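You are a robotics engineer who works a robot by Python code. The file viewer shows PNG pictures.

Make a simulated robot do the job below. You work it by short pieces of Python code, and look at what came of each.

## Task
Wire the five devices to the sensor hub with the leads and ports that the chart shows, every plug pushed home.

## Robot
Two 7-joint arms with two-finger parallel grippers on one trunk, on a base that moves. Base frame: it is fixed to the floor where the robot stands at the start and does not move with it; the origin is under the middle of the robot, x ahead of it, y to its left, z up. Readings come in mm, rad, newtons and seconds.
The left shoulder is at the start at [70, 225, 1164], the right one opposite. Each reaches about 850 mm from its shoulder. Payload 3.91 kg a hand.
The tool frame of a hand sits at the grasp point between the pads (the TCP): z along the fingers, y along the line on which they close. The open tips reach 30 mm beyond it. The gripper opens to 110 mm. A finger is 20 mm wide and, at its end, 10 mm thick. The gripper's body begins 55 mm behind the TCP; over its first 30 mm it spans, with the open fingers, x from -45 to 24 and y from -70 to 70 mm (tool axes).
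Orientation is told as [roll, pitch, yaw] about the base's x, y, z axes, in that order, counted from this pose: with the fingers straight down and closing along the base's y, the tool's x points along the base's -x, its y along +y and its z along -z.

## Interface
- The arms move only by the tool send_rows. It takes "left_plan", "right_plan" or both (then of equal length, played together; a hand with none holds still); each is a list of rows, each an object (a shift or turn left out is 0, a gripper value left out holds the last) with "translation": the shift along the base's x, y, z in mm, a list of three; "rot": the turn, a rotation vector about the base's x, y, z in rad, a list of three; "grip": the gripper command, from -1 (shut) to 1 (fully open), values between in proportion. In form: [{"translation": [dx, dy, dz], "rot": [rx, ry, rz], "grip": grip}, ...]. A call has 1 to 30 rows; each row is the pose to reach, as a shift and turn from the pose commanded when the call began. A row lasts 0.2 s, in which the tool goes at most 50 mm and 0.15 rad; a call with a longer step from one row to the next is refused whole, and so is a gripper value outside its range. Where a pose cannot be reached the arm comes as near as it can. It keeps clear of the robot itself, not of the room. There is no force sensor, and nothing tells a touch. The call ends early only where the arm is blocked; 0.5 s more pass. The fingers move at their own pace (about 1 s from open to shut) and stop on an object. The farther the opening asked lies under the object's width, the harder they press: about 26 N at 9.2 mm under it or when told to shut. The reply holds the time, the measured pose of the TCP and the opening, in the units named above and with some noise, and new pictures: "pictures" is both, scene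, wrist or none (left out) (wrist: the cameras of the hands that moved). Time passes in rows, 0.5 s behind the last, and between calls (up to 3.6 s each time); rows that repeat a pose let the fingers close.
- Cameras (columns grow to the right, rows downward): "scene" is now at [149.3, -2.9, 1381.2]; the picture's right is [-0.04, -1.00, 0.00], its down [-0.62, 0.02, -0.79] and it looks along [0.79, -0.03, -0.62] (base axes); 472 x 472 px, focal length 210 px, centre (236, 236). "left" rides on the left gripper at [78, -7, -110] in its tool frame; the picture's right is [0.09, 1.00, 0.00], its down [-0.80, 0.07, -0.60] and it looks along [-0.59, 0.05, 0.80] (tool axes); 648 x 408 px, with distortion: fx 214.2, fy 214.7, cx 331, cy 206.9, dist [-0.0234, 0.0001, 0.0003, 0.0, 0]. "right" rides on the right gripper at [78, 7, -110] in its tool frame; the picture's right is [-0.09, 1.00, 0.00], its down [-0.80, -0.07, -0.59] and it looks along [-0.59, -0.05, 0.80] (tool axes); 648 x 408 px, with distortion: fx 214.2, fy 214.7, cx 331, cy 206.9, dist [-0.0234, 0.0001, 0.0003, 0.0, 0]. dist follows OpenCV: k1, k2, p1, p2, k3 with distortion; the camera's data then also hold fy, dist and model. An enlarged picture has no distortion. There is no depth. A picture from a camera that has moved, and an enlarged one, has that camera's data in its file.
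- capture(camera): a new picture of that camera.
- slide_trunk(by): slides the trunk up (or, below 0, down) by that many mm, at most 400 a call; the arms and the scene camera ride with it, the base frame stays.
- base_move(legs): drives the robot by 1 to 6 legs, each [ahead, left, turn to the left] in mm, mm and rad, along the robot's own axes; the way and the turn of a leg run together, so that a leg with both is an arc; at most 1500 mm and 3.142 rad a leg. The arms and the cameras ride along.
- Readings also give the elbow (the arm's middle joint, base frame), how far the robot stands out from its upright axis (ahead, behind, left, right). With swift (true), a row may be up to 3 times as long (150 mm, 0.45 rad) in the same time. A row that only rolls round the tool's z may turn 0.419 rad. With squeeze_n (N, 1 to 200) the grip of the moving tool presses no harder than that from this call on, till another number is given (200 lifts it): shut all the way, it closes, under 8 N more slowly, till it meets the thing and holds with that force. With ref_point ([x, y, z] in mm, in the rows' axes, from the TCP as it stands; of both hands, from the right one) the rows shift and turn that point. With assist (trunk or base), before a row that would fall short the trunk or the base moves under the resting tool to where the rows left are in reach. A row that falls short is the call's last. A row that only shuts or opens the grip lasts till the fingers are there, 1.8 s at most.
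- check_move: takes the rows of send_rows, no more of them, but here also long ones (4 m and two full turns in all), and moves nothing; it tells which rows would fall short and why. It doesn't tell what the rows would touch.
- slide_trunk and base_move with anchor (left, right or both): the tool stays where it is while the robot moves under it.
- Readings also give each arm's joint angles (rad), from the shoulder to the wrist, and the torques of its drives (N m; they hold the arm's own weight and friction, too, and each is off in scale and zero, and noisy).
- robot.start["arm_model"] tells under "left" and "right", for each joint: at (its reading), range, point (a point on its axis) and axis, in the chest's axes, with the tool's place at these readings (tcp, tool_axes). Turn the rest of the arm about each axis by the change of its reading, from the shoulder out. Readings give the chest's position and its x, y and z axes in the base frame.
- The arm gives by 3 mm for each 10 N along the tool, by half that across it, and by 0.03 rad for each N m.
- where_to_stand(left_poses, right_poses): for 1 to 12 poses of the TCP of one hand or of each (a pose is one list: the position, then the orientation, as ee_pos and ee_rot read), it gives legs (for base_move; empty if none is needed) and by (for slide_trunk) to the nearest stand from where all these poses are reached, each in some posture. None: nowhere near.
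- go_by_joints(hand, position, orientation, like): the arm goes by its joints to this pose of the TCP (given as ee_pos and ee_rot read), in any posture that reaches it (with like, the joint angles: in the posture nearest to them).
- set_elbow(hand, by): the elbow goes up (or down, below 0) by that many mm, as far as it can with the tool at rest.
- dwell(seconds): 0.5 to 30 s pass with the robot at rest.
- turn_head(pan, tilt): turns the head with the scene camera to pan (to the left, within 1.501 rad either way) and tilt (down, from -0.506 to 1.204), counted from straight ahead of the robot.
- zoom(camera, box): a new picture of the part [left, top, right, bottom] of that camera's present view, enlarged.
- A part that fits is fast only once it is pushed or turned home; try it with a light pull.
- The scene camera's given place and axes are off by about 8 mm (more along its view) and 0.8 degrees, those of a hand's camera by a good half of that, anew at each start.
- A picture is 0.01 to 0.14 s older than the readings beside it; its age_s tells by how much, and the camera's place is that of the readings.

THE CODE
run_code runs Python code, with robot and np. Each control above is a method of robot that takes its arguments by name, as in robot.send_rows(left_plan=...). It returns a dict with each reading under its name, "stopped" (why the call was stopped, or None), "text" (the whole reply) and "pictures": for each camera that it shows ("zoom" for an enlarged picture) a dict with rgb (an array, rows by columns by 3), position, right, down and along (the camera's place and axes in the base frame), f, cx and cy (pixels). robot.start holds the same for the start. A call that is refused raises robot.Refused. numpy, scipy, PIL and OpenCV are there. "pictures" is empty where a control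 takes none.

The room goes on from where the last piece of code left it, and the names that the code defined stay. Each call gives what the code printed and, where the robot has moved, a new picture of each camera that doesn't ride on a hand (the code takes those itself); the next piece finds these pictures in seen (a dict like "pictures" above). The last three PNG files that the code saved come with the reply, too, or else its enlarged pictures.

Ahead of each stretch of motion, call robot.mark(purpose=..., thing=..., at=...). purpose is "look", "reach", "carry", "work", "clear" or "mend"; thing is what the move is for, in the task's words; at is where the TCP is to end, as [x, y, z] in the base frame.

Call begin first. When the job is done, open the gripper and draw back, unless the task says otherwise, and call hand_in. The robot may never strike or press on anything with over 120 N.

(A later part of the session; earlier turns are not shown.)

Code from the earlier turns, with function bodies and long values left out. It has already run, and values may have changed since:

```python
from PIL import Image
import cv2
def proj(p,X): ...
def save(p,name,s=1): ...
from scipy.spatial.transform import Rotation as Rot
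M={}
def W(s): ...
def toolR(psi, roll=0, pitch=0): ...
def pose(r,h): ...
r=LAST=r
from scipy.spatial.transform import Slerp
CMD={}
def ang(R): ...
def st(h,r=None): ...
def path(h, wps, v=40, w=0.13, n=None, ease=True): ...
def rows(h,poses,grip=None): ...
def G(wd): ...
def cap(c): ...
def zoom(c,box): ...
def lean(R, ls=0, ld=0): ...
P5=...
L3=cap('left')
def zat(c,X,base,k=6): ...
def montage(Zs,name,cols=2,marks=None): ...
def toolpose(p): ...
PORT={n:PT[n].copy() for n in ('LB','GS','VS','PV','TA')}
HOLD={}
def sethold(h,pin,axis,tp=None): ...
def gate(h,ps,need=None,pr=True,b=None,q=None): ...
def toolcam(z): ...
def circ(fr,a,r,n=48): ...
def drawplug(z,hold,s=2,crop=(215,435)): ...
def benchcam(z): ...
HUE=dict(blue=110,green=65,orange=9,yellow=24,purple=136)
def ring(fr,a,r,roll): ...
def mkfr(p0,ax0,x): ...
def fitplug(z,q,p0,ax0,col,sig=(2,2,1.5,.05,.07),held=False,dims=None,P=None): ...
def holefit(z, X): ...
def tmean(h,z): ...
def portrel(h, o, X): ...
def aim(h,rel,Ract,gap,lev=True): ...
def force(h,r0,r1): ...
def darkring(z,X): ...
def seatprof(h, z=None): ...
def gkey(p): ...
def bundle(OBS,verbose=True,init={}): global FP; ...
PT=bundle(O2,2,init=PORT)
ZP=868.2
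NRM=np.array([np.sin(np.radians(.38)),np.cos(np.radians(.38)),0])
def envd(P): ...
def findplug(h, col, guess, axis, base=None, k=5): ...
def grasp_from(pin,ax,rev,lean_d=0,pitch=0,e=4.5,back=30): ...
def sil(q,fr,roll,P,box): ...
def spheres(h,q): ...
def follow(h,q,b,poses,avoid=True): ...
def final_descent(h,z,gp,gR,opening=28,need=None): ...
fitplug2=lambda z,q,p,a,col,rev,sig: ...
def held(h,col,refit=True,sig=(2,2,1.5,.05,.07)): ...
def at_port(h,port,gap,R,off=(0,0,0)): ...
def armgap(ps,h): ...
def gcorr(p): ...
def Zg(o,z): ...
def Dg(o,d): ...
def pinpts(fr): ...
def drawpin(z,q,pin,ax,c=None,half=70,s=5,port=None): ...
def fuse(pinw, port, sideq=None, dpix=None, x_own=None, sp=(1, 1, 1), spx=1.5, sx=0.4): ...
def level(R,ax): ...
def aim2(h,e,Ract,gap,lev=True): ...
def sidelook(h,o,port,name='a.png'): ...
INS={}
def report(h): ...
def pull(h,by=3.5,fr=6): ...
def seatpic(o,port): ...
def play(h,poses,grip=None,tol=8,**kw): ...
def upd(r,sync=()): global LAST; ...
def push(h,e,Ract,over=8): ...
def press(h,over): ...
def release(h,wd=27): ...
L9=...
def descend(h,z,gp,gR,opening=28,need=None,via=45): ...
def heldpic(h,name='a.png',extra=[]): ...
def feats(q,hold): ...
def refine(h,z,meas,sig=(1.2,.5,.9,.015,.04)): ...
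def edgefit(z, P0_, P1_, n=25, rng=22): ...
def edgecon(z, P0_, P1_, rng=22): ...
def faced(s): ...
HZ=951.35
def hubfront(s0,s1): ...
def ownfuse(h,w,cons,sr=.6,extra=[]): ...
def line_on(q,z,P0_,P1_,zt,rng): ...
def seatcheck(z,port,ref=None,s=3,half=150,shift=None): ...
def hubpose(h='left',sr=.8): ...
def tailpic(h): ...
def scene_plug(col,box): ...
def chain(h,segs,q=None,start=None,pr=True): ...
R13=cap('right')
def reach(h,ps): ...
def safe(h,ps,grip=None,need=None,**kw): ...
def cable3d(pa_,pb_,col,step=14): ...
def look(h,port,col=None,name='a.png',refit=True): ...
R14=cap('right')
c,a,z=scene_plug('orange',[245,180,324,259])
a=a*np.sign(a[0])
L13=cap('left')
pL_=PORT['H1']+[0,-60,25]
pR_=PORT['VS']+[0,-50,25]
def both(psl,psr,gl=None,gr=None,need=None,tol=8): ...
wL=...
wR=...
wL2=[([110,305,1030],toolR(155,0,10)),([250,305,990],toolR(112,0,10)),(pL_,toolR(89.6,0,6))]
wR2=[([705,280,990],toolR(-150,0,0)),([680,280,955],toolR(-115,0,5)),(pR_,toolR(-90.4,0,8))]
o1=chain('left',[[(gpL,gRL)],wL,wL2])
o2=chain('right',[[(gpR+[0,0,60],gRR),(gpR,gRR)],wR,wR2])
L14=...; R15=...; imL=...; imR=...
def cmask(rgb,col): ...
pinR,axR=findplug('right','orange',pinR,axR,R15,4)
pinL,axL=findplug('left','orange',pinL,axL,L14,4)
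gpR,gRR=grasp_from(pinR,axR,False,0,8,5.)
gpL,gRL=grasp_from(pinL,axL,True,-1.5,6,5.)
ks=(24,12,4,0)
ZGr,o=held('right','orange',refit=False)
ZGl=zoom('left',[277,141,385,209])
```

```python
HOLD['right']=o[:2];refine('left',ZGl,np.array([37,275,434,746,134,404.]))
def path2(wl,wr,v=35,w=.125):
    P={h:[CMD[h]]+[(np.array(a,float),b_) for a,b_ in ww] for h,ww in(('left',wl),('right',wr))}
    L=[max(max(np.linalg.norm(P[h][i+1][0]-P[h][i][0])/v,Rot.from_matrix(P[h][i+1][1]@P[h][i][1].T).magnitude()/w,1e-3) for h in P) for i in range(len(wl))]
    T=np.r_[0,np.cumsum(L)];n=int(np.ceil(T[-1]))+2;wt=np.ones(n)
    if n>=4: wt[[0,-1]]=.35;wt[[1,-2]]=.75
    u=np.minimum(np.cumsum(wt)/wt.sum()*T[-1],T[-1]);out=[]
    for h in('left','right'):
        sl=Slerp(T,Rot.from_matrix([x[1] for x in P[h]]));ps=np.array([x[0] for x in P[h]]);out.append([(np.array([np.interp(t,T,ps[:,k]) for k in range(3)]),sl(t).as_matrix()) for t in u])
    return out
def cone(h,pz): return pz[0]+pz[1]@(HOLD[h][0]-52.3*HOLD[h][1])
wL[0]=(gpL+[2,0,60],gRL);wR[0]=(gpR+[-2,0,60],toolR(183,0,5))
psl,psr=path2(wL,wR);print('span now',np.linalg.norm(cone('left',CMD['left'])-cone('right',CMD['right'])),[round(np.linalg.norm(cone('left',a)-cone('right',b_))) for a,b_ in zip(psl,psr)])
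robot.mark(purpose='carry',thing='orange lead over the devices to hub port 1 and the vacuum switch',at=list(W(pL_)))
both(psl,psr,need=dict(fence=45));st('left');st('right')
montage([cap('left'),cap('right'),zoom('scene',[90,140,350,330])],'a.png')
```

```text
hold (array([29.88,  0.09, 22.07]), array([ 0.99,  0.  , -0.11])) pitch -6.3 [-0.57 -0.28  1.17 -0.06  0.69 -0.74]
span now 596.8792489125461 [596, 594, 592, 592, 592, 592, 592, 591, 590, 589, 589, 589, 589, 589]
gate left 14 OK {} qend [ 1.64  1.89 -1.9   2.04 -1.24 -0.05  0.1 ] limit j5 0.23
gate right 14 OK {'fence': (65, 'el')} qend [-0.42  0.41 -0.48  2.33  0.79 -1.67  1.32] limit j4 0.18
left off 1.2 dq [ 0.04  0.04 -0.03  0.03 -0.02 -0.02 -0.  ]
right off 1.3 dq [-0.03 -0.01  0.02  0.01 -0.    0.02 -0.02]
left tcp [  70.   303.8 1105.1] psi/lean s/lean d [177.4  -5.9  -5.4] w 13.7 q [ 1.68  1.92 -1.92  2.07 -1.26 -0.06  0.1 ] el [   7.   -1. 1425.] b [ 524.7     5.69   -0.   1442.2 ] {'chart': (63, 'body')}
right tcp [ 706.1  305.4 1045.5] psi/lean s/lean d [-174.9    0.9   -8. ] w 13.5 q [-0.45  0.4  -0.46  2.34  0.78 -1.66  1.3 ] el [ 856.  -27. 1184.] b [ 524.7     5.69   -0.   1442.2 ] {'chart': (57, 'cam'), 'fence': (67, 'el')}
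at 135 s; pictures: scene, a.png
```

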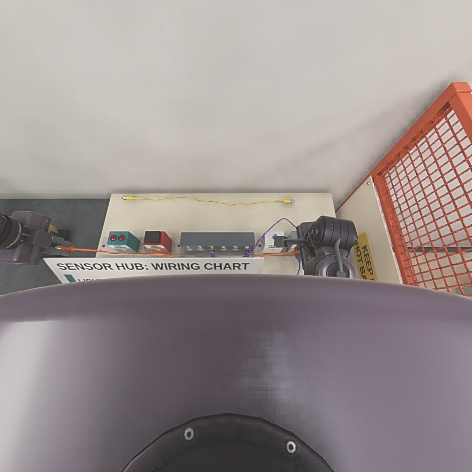

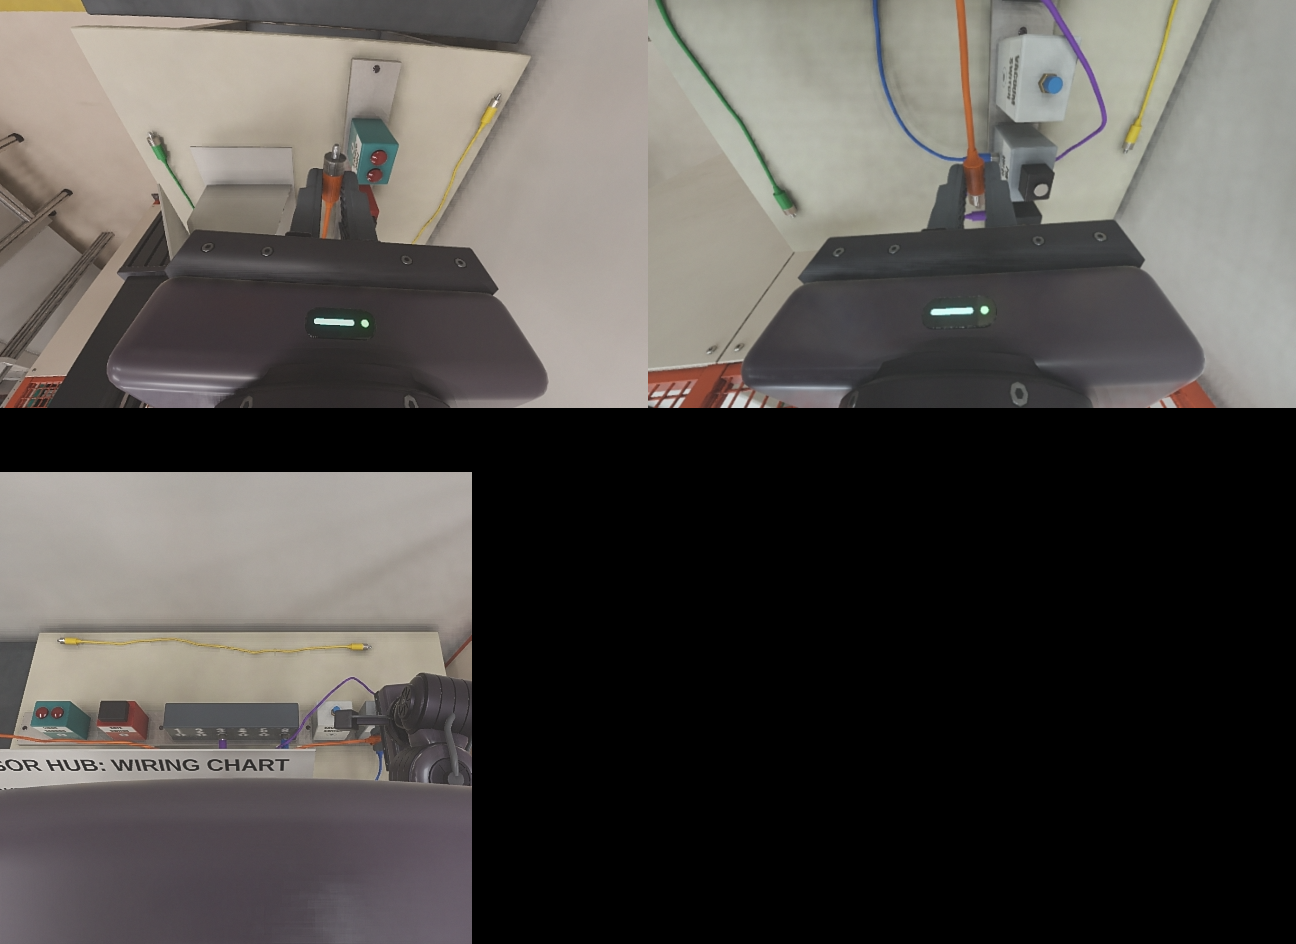

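```python
RiL=toolR(89.6,0,6.5);RiR=toolR(-90.4,0,7.7)
ppL=at_port('left',PORT['H1'],26,RiL);ppR=at_port('right',PORT['VS'],13,RiR);print(ppL[0],ppR[0])
wL2=[([125,312,1060],toolR(145,0,10)),([260,305,1000],toolR(105,0,11)),ppL]
wR2=[([705,275,1010],toolR(-145,0,0)),([685,268,965],toolR(-108,0,4)),ppR]
psl,psr=path2(wL2,wR2,v=30,w=.11);print([round(np.linalg.norm(cone('left',a)-cone('right',b_))) for a,b_ in zip(psl,psr)])
both(psl,psr,need=dict(fence=45,chart=25));st('left');st('right')
montage([cap('left'),cap('right')],'b.png',marks=[PORT['H1']]);ZG2=heldpic('left',name='c.png',extra=[ZGl])
e,R=look('right','VS','orange',refit=False)
```

```text
[359.06 299.07 935.15] [649.41 305.51 933.66]
[585, 578, 569, 560, 553, 545, 531, 511, 491, 471, 452, 433, 414, 384, 353, 323, 301, 291]
gate left 18 OK {'chart': (41, 'j6'), 'gus': (43, 'body'), 'dev': (40, 'body')} qend [ 1.25  0.7  -2.11  1.89 -0.96 -0.34 -0.45] limit j5 0.22
gate right 18 OK {'chart': (40, 'cam'), 'dev': (29, 'body'), 'fence': (69, 'el')} qend [-0.42  0.28 -0.51  1.99  0.25 -1.37  0.33] limit j4 0.19
left off 1.3 dq [ 0.    0.   -0.01  0.03  0.01 -0.02  0.02]
right off 1.1 dq [-0.02  0.01 -0.    0.02  0.01 -0.   -0.02]
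left tcp [359.4 297.8 935.1] psi/lean s/lean d [89.6  0.   6.5] w 13.7 q [ 1.26  0.7  -2.13  1.91 -0.96 -0.36 -0.43] el [ 121.  307. 1358.] b [ 524.7     5.69   -0.   1441.6 ] {'chart': (52, 'j5'), 'dev': (47, 'body')}
right tcp [649.  306.4 933.2] psi/lean s/lean d [-90.2  -0.   -7.3] w 13.5 q [-0.44  0.29 -0.51  2.01  0.26 -1.37  0.32] el [ 826.  -30. 1173.] b [ 524.7     5.69   -0.   1441.6 ] {'chart': (52, 'j5'), 'dev': (34, 'body')}
plug [-28.52  -0.42  29.25] [-0.99 -0.01  0.16] shift [ 0.36 -0.01 -0.45 -0.   -0.03  0.5 ] 344
hole [339.2 298.2] [0.2 0.  1.6] 70 port-pin [ 0.24 14.18 -0.33] axis [ 0.01  1.   -0.  ] tool-cmd [-0.16  1.24  0.58]
at 140 s; pictures: scene, b.png, c.png, a.png
```

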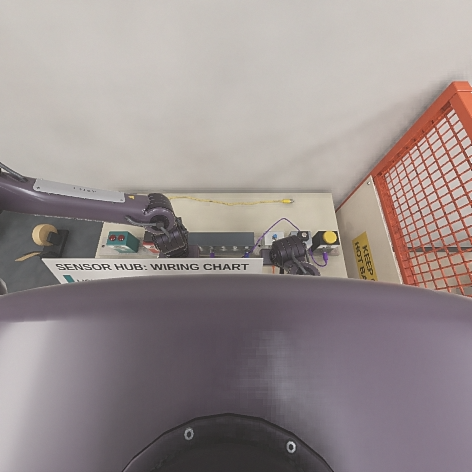

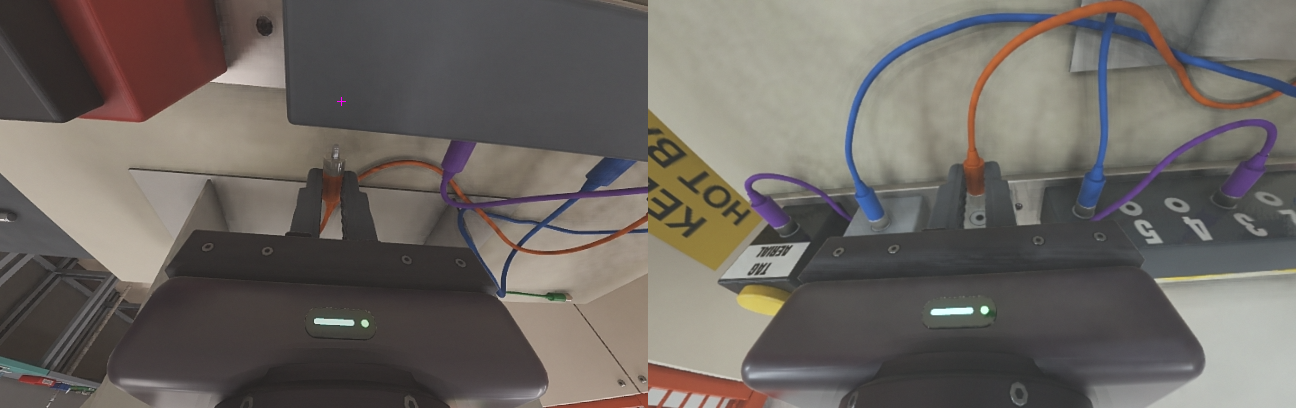

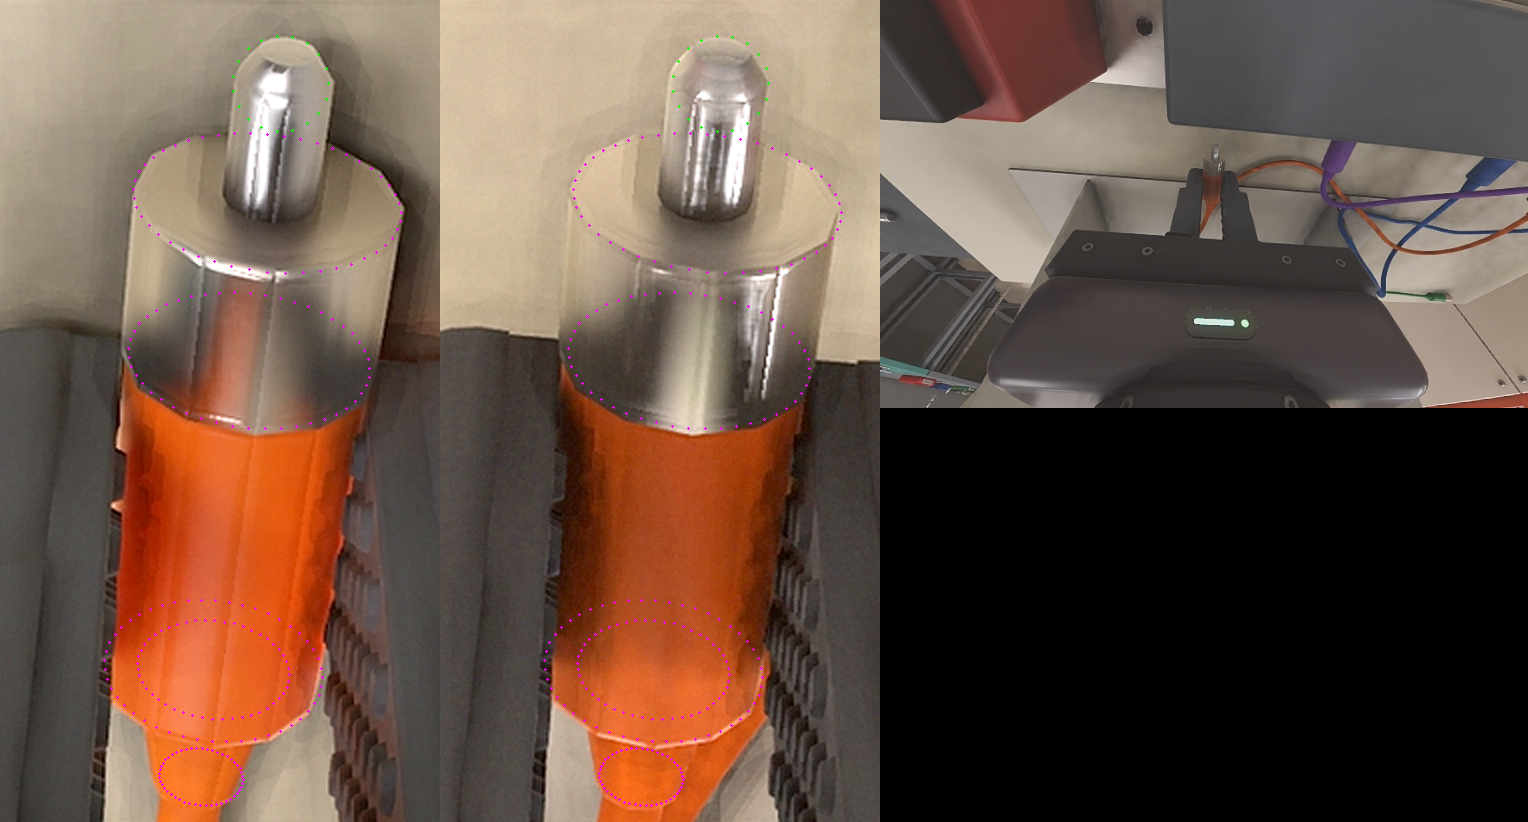

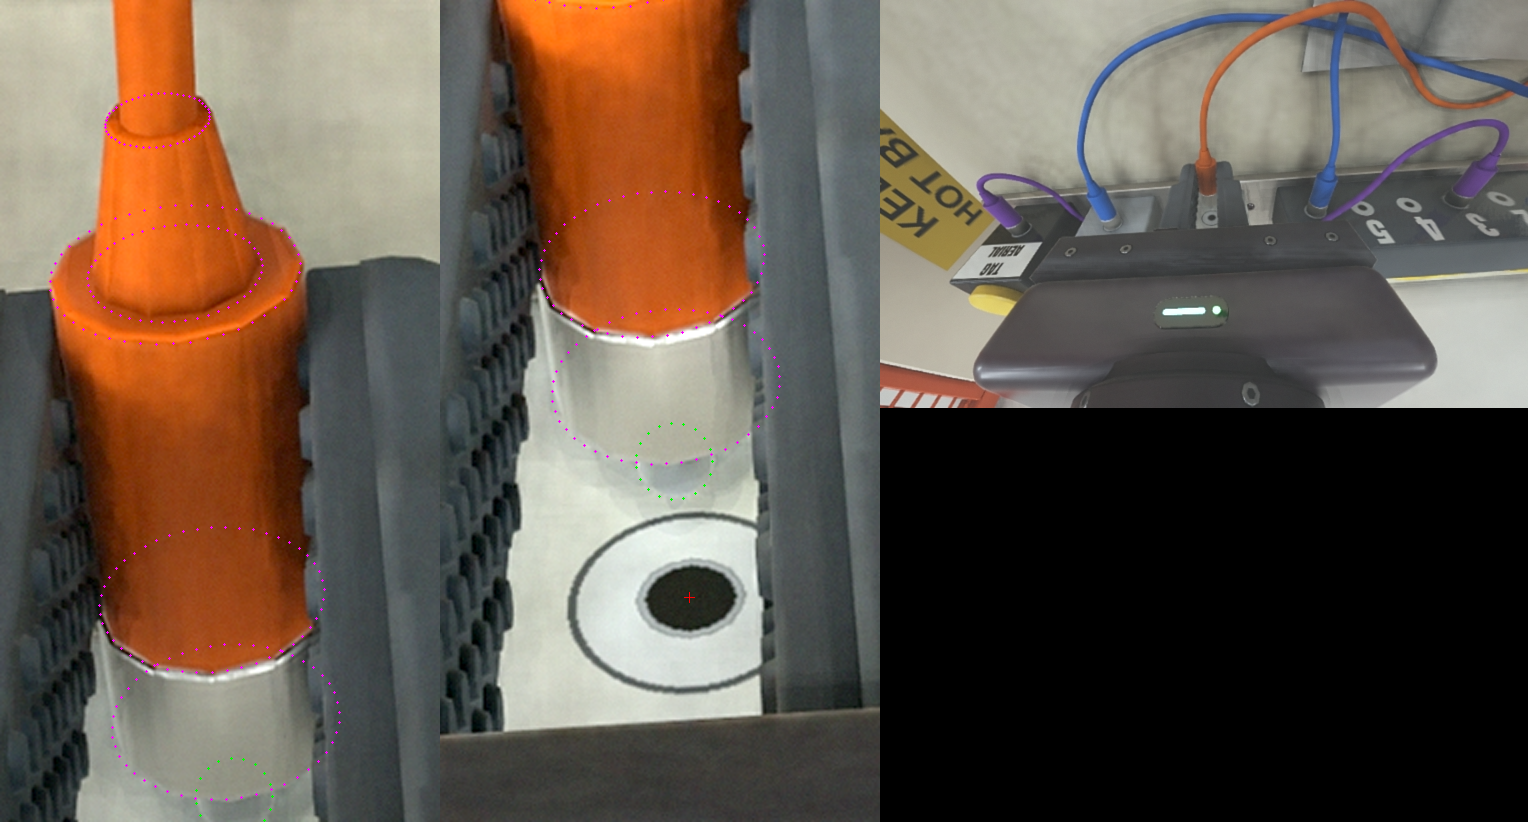

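```python
def plugcon(h,w,port,col,a0=24,a1=33):
    z=zat(h,PORT[port]-NRM*32,w);q=benchcam(z);m=cmask(z['rgb'],col);cs=[];ws=[]
    for a in np.linspace(a0,a1,8):
        X=PORT[port]-NRM*a;n=np.cross(NRM,X-q['position']);n/=np.linalg.norm(n);ts=np.arange(-13,13,.05);uv=proj(q,X+ts[:,None]*n).astype(np.float32)
        pr=cv2.remap(m.astype(np.float32),uv[:,:1].copy(),uv[:,1:].copy(),cv2.INTER_LINEAR).ravel()
        if 13<pr.sum()*.05<16: cs.append(-(pr@ts)/pr.sum());ws.append(pr.sum()*.05)
    print('plug',port,'n',n,'c',np.round(cs,2),'width',np.round(ws,1));return [(n,np.median(cs))] if len(cs)>1 else []
def hubpose(h='left',sr=.8,plugs=[]):
    w=cap(h);q=benchcam(w);t=toolpose(w)[0];s0=t[0];cons_=[edgecon(zat(h,hubfront(s0,s0+1)[0],w),*hubfront(max(340,s0-20),min(580,s0+20)),rng=30)]
    for se,dd in((335.2,2),(584.1,0)):
        u,v=proj(q,[se,366,HZ])
        if 20<u<630 and 20<v<225: cons_.append(edgecon(zat(h,[se,366,HZ],w),[se,357+dd,HZ],[se+.15,377+dd,HZ],40))
    for pc in plugs: cons_+=plugcon(h,w,*pc)
    pinw,R=ownfuse(h,w,cons_,sr=sr);return pinw,R,w
pinw,Rl,w=hubpose(plugs=[('H3','purple'),('H6','blue')]);eL=PORT['H1']-pinw;print('left port-pin',eL,Rl@HOLD['left'][1])
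paL=aim2('left',eL,Rl,2.5);paR=aim2('right',e,R,2.2)
both(path('left',[paL],n=4),path('right',[paR],n=4))
pinw,Rl,w=hubpose(plugs=[('H3','purple',28,34)]);eL=PORT['H1']-pinw;print('left port-pin',eL,Rl@HOLD['left'][1])
e,R=look('right','VS',None);save(w,'b.png',1.5)
```

```text
edge n [ 0.01  0.92 -0.39] c -0.46 inliers 25
edge n [-0.98  0.01  0.18] c 0.05 inliers 25
plug H3 n [-0.83  0.01 -0.56] c [2.56 2.68 2.7  2.77 2.9  2.92 2.98 3.02] width [14.2 14.2 14.2 14.2 14.2 14.2 14.3 14.3]
plug H6 n [-0.53  0.   -0.85] c [0.9  0.92 0.91 0.8  0.77 0.77 0.76 0.76] width [14.  13.9 14.  14.2 14.2 14.2 14.1 14.1]
tool: camera [358.96 298.72 936.37] reading [359.39 297.85 935.1 ] fused [358.08 297.63 934.97] +- [0.23 0.32 0.31]
left port-pin [ 1.13 29.73  0.27] [ 0.01  1.   -0.01]
gate left 4 OK {'dev': (30, 'body')} qend [ 1.27  0.67 -2.1   1.82 -0.97 -0.3  -0.47] limit j3 0.45
gate right 4 OK {'chart': (51, 'j5'), 'dev': (21, 'body')} qend [-0.41  0.26 -0.49  1.98  0.25 -1.38  0.3 ] limit j4 0.52
left off 1.5 dq [-0.    0.01 -0.    0.03  0.   -0.02  0.01]
right off 0.7 dq [-0.02  0.01 -0.    0.02 -0.    0.01 -0.  ]
edge n [ 0.01  0.82 -0.57] c -0.21 inliers 24
edge n [-0.98  0.01  0.19] c 0.37 inliers 25
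plug H3 n [-0.83  0.01 -0.55] c [3.16 2.76 2.75 2.83 2.88 2.86 2.95] width [13.2 14.1 14.2 14.1 14.1 14.2 14.1]
tool: camera [360.07 323.55 936.34] reading [359.65 322.59 934.8 ] fused [358.87 321.68 933.83] +- [0.23 0.41 0.43]
left port-pin [0.33 5.48 1.2 ] [0.01 1.   0.  ]
hole [334.3 258.7] [2.05 0.   0.  ] 55 port-pin [0.1  5.54 0.1 ] axis [0. 1. 0.] tool-cmd [ 1.12 -0.4   0.04]
at 141 s; pictures: scene, a.png, b.png
```

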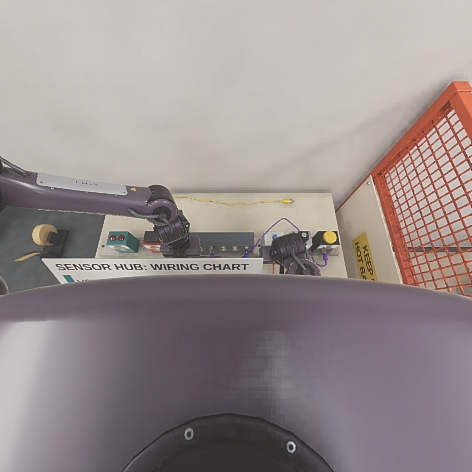

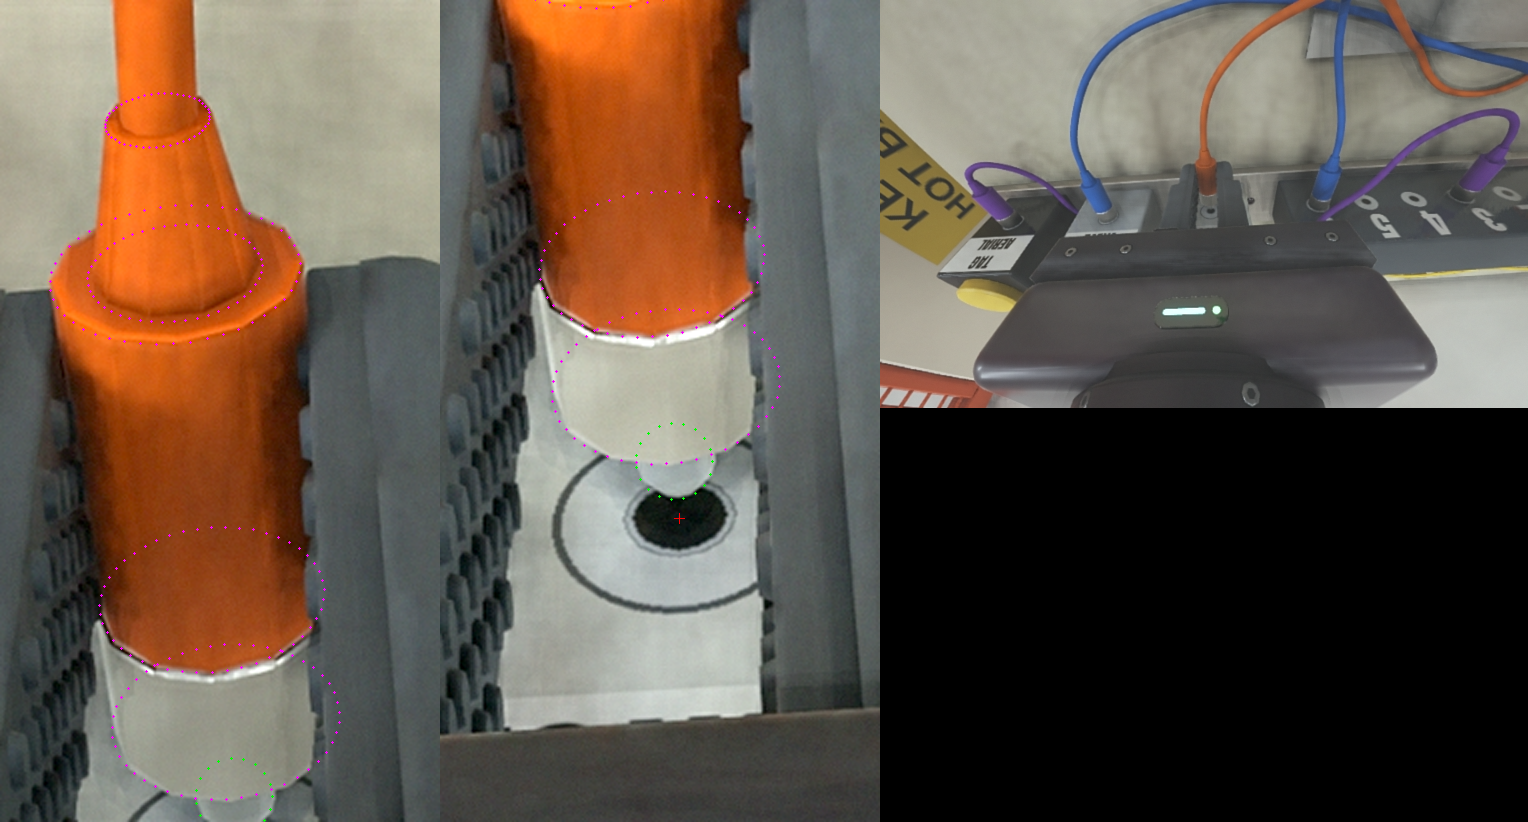

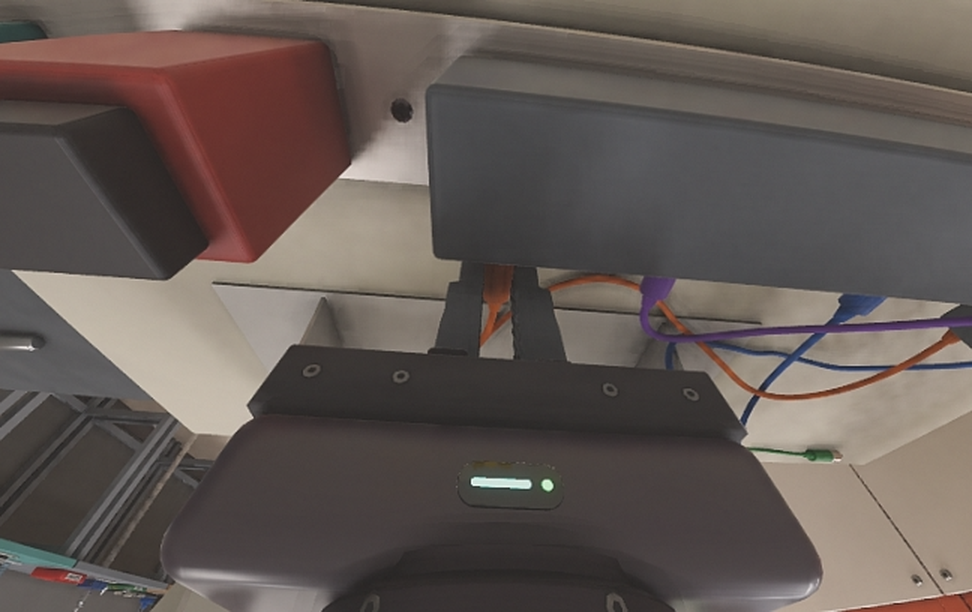

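```python
def pushposes(h,e,over):
    e=np.array(e,float);gap=e@NRM-2.2;p0,R=CMD[h];lat=e-NRM*(e@NRM);seat=p0+lat+NRM*(gap+9.5);INS[h]=dict(seat=seat,R=R,r0=LAST)
    return [(seat+NRM*t,R) for t in [-9.5-max(gap-1.5,0)*.6-1,-8.5,-6,-3,0,over*.4,over*.75,over]]
pinw,Rl,w=hubpose();eL=PORT['H1']-pinw;print(eL)
eL=np.array([-.15,4.8,0.])
robot.mark(purpose='work',thing='push the orange plugs into hub port 1 and the vacuum switch',at=list(W(CMD['right'][0]+NRM*12)))
z0_=tailpic('left')
both(pushposes('left',eL,10),pushposes('right',e,7.5),need=dict(dev=-2),tol=20);report('left');report('right')
pinw,Rl,w=hubpose();print('left pin - home',pinw-PORT['H1']-7.3*NRM);za=seatprof('right');z1_=tailpic('left')
Image.fromarray(np.hstack([drawplug(z0_,HOLD['left']),drawplug(z1_,HOLD['left']),drawplug(za,HOLD['right'])])).save('a.png')
```

```text
edge n [ 0.01  0.82 -0.57] c -0.21 inliers 24
edge n [-0.98  0.01  0.19] c 0.38 inliers 25
tool: camera [360.07 323.55 936.34] reading [359.65 322.59 934.8 ] fused [359.52 322.63 935.49] +- [0.31 0.51 0.67]
[-0.31  4.53 -0.47]
gate left 8 OK {'dev': (30, 'body')} qend [ 1.29  0.65 -2.09  1.76 -0.98 -0.25 -0.5 ] limit j3 0.46
gate right 8 OK {'chart': (53, 'j5'), 'dev': (8, 'body')} qend [-0.36  0.22 -0.46  1.93  0.22 -1.39  0.28] limit j4 0.54
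left off 10.7 dq [ 0.01  0.   -0.03  0.04  0.01  0.    0.03]
right off 8.7 dq [-0.02  0.01  0.    0.02 -0.01 -0.02 -0.01]
force [-1.14 12.76 -2.02] pin [360.23 361.95 910.82] cmd-seat 9.99999999999997 w 13.7
force [ 1.23 14.19 -1.7 ] pin [650.06 358.06 910.73] cmd-seat 7.500000000000006 w 13.5
edge n [ 0.01  0.76 -0.65] c 0.59 inliers 24
edge n [-0.98  0.01  0.19] c 0.43 inliers 25
tool: camera [360.03 334.59 936.62] reading [359.71 335.39 936.1 ] fused [359.49 334.76 936.07] +- [0.31 0.56 0.63]
left pin - home [ 0.28 -0.03  0.69]
6.4:117 6.6:114 6.8:110 7.0:106 7.2:102 7.4:98 7.6:95 7.8:94 8.0:92 8.2:86 8.4:82 8.6:82 8.8:84 9.0:86 9.2:85 9.4:80 9.6:70 9.8:66 10.0:71 10.2:83 10.4:94 10.6:97 10.8:98 11.0:99 11.2:99 11.4:99 11.6:100 11.8:100 12.0:99 12.2:99 12.4:99 12.6:99 12.8:99
at 143 s; pictures: scene, a.png
```

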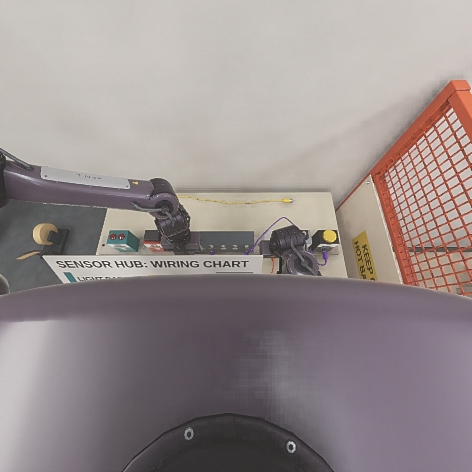

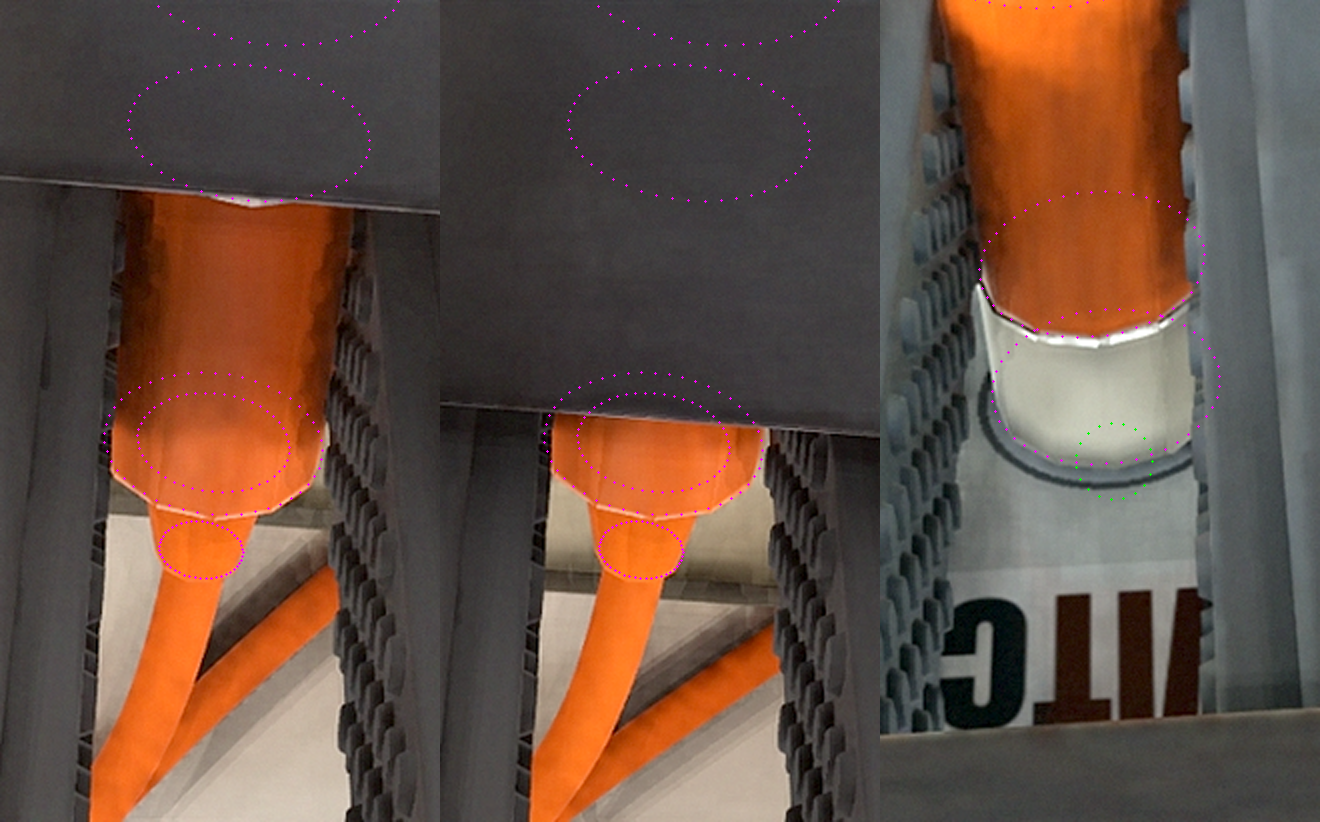

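```python
IL,IR=INS['left'],INS['right']
at=lambda I,ts:[(I['seat']+NRM*t,I['R']) for t in ts]
both(at(IL,(12,13)),at(IR,(9.5,11)),need=dict(dev=-3),tol=20);report('left');report('right');za=seatprof('right');z1_=tailpic('left')
pinw,Rl,w=hubpose();print('left pin - home',pinw-PORT['H1']-7.3*NRM)
both(at(IL,(7,1,-2.5,-4.5)),at(IR,(6,1,-2.5,-4.5)),need=dict(dev=-3),tol=20);report('left');report('right');zb=seatprof('right');z2_=tailpic('left')
pinw,Rl,w=hubpose();print('left pin - home',pinw-PORT['H1']-7.3*NRM)
Image.fromarray(np.hstack([drawplug(z2_,HOLD['left']),drawplug(za,HOLD['right']),drawplug(zb,HOLD['right'])])).save('a.png')
```

```text
gate left 2 OK {'dev': (30, 'body')} qend [ 1.3   0.64 -2.11  1.75 -0.97 -0.23 -0.49] limit j3 0.46
gate right 2 OK {'chart': (57, 'j5'), 'dev': (7, 'body')} qend [-0.35  0.21 -0.46  1.93  0.22 -1.4   0.28] limit j4 0.58
left off 13.6 dq [-0.    0.01 -0.01  0.03 -0.   -0.    0.02]
right off 12.1 dq [-0.03  0.    0.01  0.02 -0.01 -0.02 -0.01]
force [ 0.32 15.87 -1.24] pin [360.05 362.68 911.08] cmd-seat 12.999999999999995 w 13.7
force [ 0.25 18.6  -3.01] pin [650.36 359.16 910.07] cmd-seat 10.999999999999979 w 13.5
6.4:107 6.6:104 6.8:101 7.0:97 7.2:94 7.4:90 7.6:87 7.8:86 8.0:84 8.2:79 8.4:75 8.6:75 8.8:77 9.0:78 9.2:77 9.4:71 9.6:63 9.8:61 10.0:67 10.2:79 10.4:87 10.6:89 10.8:91 11.0:91 11.2:91 11.4:92 11.6:92 11.8:92 12.0:92 12.2:92 12.4:92 12.6:91 12.8:91
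edge n [ 0.01  0.76 -0.65] c -0.19 inliers 22
edge n [-0.98  0.01  0.19] c -0.02 inliers 25
tool: camera [359.63 336.13 937.2 ] reading [359.64 335.46 936.2 ] fused [359.49 335.28 936.6 ] +- [0.31 0.56 0.63]
left pin - home [0.33 0.41 1.14]
gate left 4 OK {'dev': (30, 'body')} qend [ 1.29  0.66 -2.11  1.81 -0.97 -0.27 -0.47] limit j3 0.45
gate right 4 OK {'chart': (54, 'j5'), 'dev': (8, 'body')} qend [-0.39  0.24 -0.48  1.96  0.24 -1.39  0.3 ] limit j4 0.55
left off 2.3 dq [ 0.    0.   -0.01  0.03  0.   -0.03  0.02]
right off 3.0 dq [-0.02  0.01  0.01  0.02 -0.    0.01 -0.01]
force [-1.24 -3.95 -0.03] pin [360.11 362.25 910.97] cmd-seat -4.499999999999981 w 13.7
force [ 1.92 -1.81 -0.05] pin [650.32 359.15 910.32] cmd-seat -4.4999999999999805 w 13.5
6.4:113 6.6:110 6.8:107 7.0:104 7.2:100 7.4:96 7.6:94 7.8:93 8.0:88 8.2:80 8.4:77 8.6:78 8.8:80 9.0:82 9.2:82 9.4:79 9.6:71 9.8:64 10.0:66 10.2:75 10.4:86 10.6:91 10.8:93 11.0:94 11.2:94 11.4:95 11.6:95 11.8:95 12.0:94 12.2:94 12.4:94 12.6:94 12.8:94
edge n [ 0.01  0.78 -0.62] c -0.57 inliers 25
edge n [-0.98  0.01  0.19] c -0.45 inliers 25
tool: camera [359.33 335.71 936.43] reading [360.47 333.76 935.4 ] fused [359.64 334.32 935.77] +- [0.31 0.54 0.64]
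left pin - home [0.27 0.08 0.99]
at 145 s; pictures: scene, a.png
```

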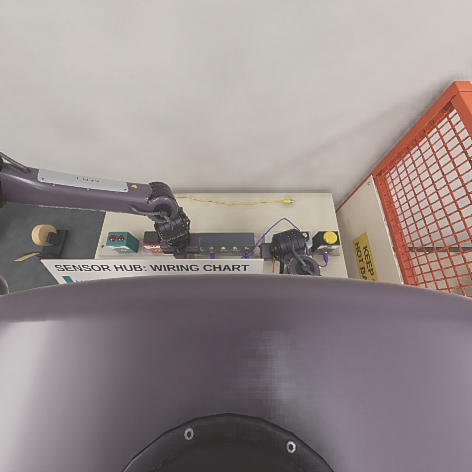

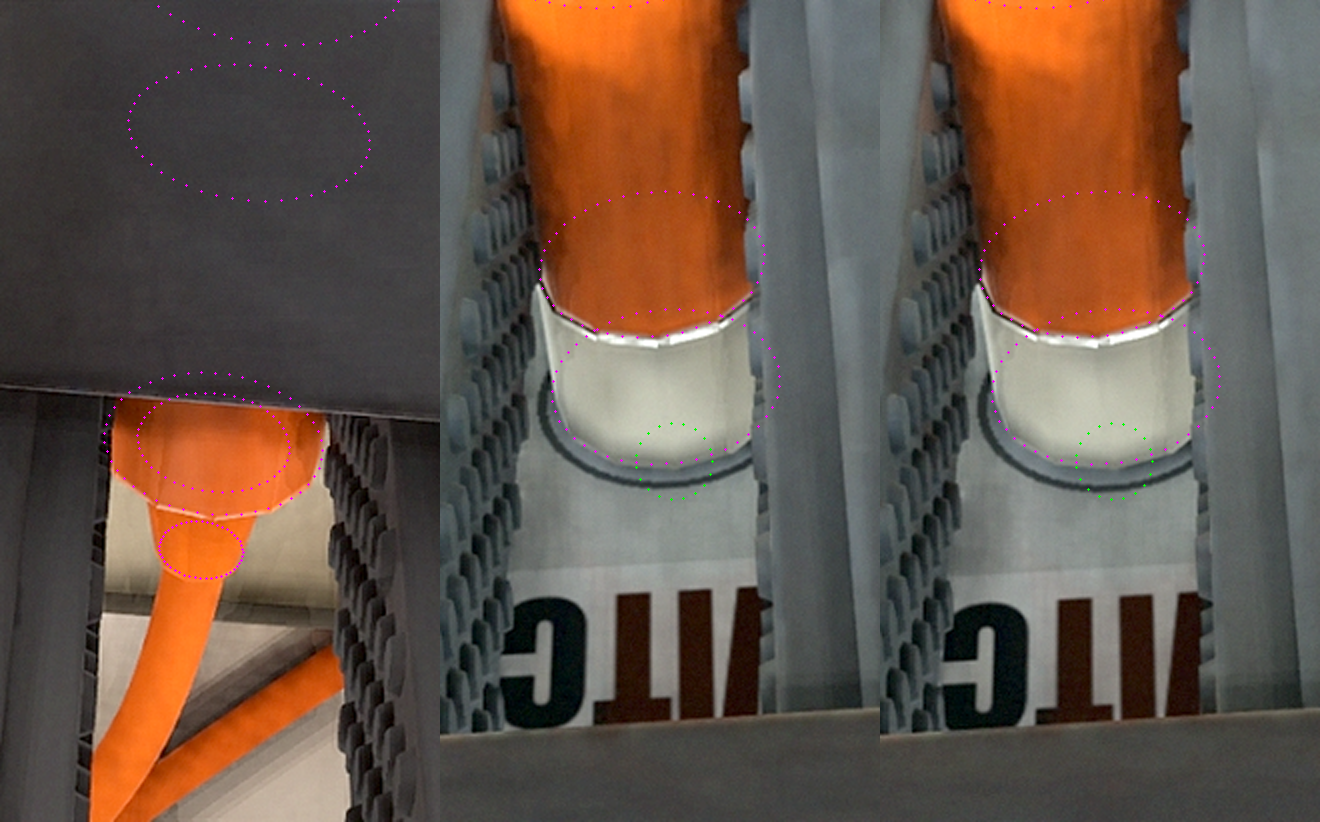

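```python
La=zoom('left',[400,140,648,296]);Ra=zoom('right',[400,80,648,236]);C=cable3d(La,Ra,'purple',12);print(C.round())
montage([La,Ra],'a.png')
# wall: match its mottling between earlier left-camera views
def wallscore(pa_,pb_,d,S=(60,420),Zr=(900,1120)):
    ss,zs=np.meshgrid(np.arange(S[0],S[1],2.),np.arange(Zr[0],Zr[1],2.));X=np.c_[ss.ravel(),d-(ss.ravel()-460)*.0066,zs.ravel()];ims=[]
    for p in(pa_,pb_):
        uv=proj(benchcam(p),X).astype(np.float32).reshape(*ss.shape,2);g=cv2.remap(p['rgb'].astype(np.float32).mean(2),uv[...,0].copy(),uv[...,1].copy(),cv2.INTER_LINEAR,borderValue=np.nan)
        ims.append(cv2.GaussianBlur(g,(0,0),2)-cv2.GaussianBlur(g,(0,0),9))
    k=np.isfinite(ims[0])&np.isfinite(ims[1]);return np.corrcoef(ims[0][k],ims[1][k])[0,1],k.sum(),ims
for pa_,pb_,S,Zr in((L9,L3,(100,330),(880,1010)),(L9,P5,(100,330),(880,1010)),(R13,P5,(700,900),(880,1010))):
    print([(d,round(float(wallscore(pa_,pb_,d,S,Zr)[0]),2)) for d in range(614,660,4)])
```

```text
[[453. 290. 896.]
 [447. 294. 908.]
 [443. 309. 910.]
 [454. 288. 910.]
 [461. 298. 887.]
 [444. 320. 913.]
 [460. 290. 916.]
 [468. 284. 912.]
 [472. 284. 911.]
 [476. 284. 910.]
 [480. 285. 911.]
 [467. 302. 926.]
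 [485. 286. 911.]
 [488. 287. 911.]
 [492. 286. 914.]
 [474. 310. 931.]
 [498. 291. 912.]
 [477. 314. 933.]
 [479. 316. 934.]
 [481. 318. 935.]
 [510. 297. 914.]
 [513. 299. 915.]
 [516. 272. 944.]
 [504. 289. 950.]
 [521. 279. 936.]
 [523. 278. 937.]
 [521. 304. 918.]
 [523. 306. 919.]
 [525. 308. 920.]
 [527. 308. 921.]
 [528. 309. 922.]
 [529. 310. 922.]
 [530. 311. 923.]
 [532. 312. 924.]
 [534. 313. 925.]
 [536. 315. 926.]
 [537. 316. 927.]
 [538. 317. 928.]
 [540. 318. 928.]
 [542. 320. 930.]
 [545. 321. 930.]
 [546. 322. 931.]
 [545. 330. 927.]
 [549. 324. 932.]
 [555. 308. 944.]
 [551. 325. 933.]
 [552. 326. 933.]
 [554. 327. 934.]
 [557. 328. 935.]
 [558. 329. 935.]
 [563. 315. 946.]
 [561. 330. 936.]
 [562. 331. 936.]
 [564. 332. 937.]
 [565. 333. 937.]
 [567. 334. 938.]
 [568. 334. 938.]
 [568. 335. 939.]
 [570. 336. 939.]
 [571. 336. 939.]
 [571. 337. 940.]
 [572. 338. 940.]
 [574. 339. 941.]
 [580. 326. 951.]
 [577. 341. 943.]
 [578. 342. 943.]
 [579. 344. 944.]]
[(614, 0.18), (618, 0.15), (622, 0.1), (626, 0.08), (630, 0.05), (634, 0.04), (638, 0.02), (642, -0.03), (646, -0.11), (650, -0.23), (654, -0.32), (658, -0.31)]
[(614, 0.3), (618, 0.23), (622, 0.13), (626, 0.07), (630, 0.05), (634, 0.01), (638, -0.02), (642, -0.09), (646, -0.16), (650, -0.19), (654, -0.13), (658, 0.0)]
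[(614, 0.39), (618, 0.4), (622, 0.5), (626, 0.68), (630, 0.62), (634, 0.58), (638, 0.51), (642, 0.34), (646, 0.11), (650, -0.11), (654, -0.12), (658, -0.1)]
at 145 s; pictures: a.png
```

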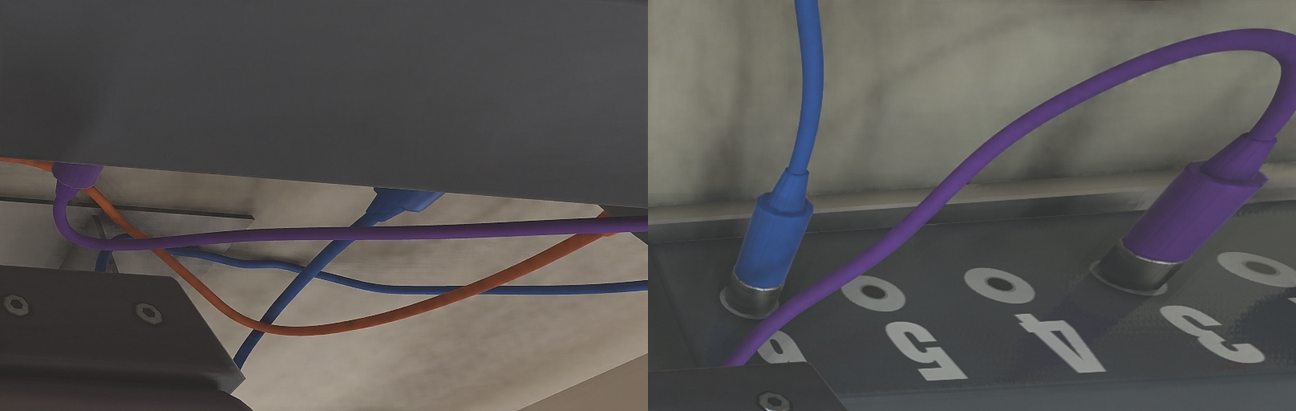

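```python
s=cap('scene');l=cap('left');r=cap('right')
save(s,'a.png',2)
Image.fromarray(np.vstack([l['rgb'],r['rgb']])).resize((972,1224),Image.LANCZOS).save('b.png')
st('left');st('right')
print(INS['left']['seat'],INS['right']['seat'],CMD['left'][0],CMD['right'][0])
print(M['left']['rng'],M['right']['rng'])
print(LAST['text'])
```

```text
left tcp [360.5 333.8 935.4] psi/lean s/lean d [89.6  0.2  5.7] w 13.7 q [ 1.29  0.66 -2.12  1.84 -0.96 -0.3  -0.45] el [ 127.  318. 1365.] b [ 524.71    6.26   -0.   1440.9 ] {'dev': (33, 'body')}
right tcp [649.4 326.4 933.6] psi/lean s/lean d [-89.8   0.2  -8. ] w 13.5 q [-0.41  0.25 -0.47  1.98  0.23 -1.38  0.29] el [ 815.  -22. 1160.] b [ 524.71    6.26   -0.   1440.9 ] {'chart': (55, 'j5'), 'dev': (19, 'body')}
[360.07 336.02 935.23] [649.96 328.02 933.3 ] [360.04 331.52 935.23] [649.93 323.52 933.3 ]
[[-1.15  2.97]
 [-0.4   2.57]
 [-2.57  2.57]
 [ 0.03  2.51]
 [-1.47  1.47]
 [-2.01  2.01]
 [-3.    3.  ]] [[-1.15  2.97]
 [-0.4   2.57]
 [-2.57  2.57]
 [ 0.03  2.51]
 [-1.47  1.47]
 [-2.01  2.01]
 [-3.    3.  ]]
clock: 144.7
left_ee_pos: [993.7, -143.3, 935.4]
left_ee_rot: [-0.002, -0.099, -2.353]
left_gripper_width: 13.7
left_joint angles: [1.295, 0.663, -2.119, 1.838, -0.963, -0.3, -0.45]
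left_joint torques: [11.23, 1.58, 4.21, 4.5, -1.12, 0.73, 0.04]
left_elbow: [815.5, 8.6, 1365.4]
right_ee_pos: [1195.0, -350.7, 933.6]
right_ee_rot: [0.003, -0.139, 0.799]
right_gripper_width: 13.5
right_joint angles: [-0.405, 0.253, -0.473, 1.983, 0.234, -1.381, 0.288]
right_joint torques: [1.84, 0.45, 0.42, 8.7, 0.32, -0.27, -0.03]
right_elbow: [1069.5, -715.0, 1160.5]
left joints allow a turn about the tool's z of: [2.793, -3.665]
right joints allow a turn about the tool's z of: [2.094, -5.934]
trunk travel left (down, up): [-937.0, 3.0]
robot x, y, heading: [881.9, -492.2, 0.793]
stands out: [439.0, 265.0, 475.0, 359.0]
chest position: [885.7, -483.6, 1440.9]
chest axes: [[0.7052, 0.709, -0.004], [-0.709, 0.7052, -0.0007], [0.0024, 0.0033, 1.0]]
head pan, tilt: [0.002, 1.201]
at 145 s; pictures: a.png, b.png
```

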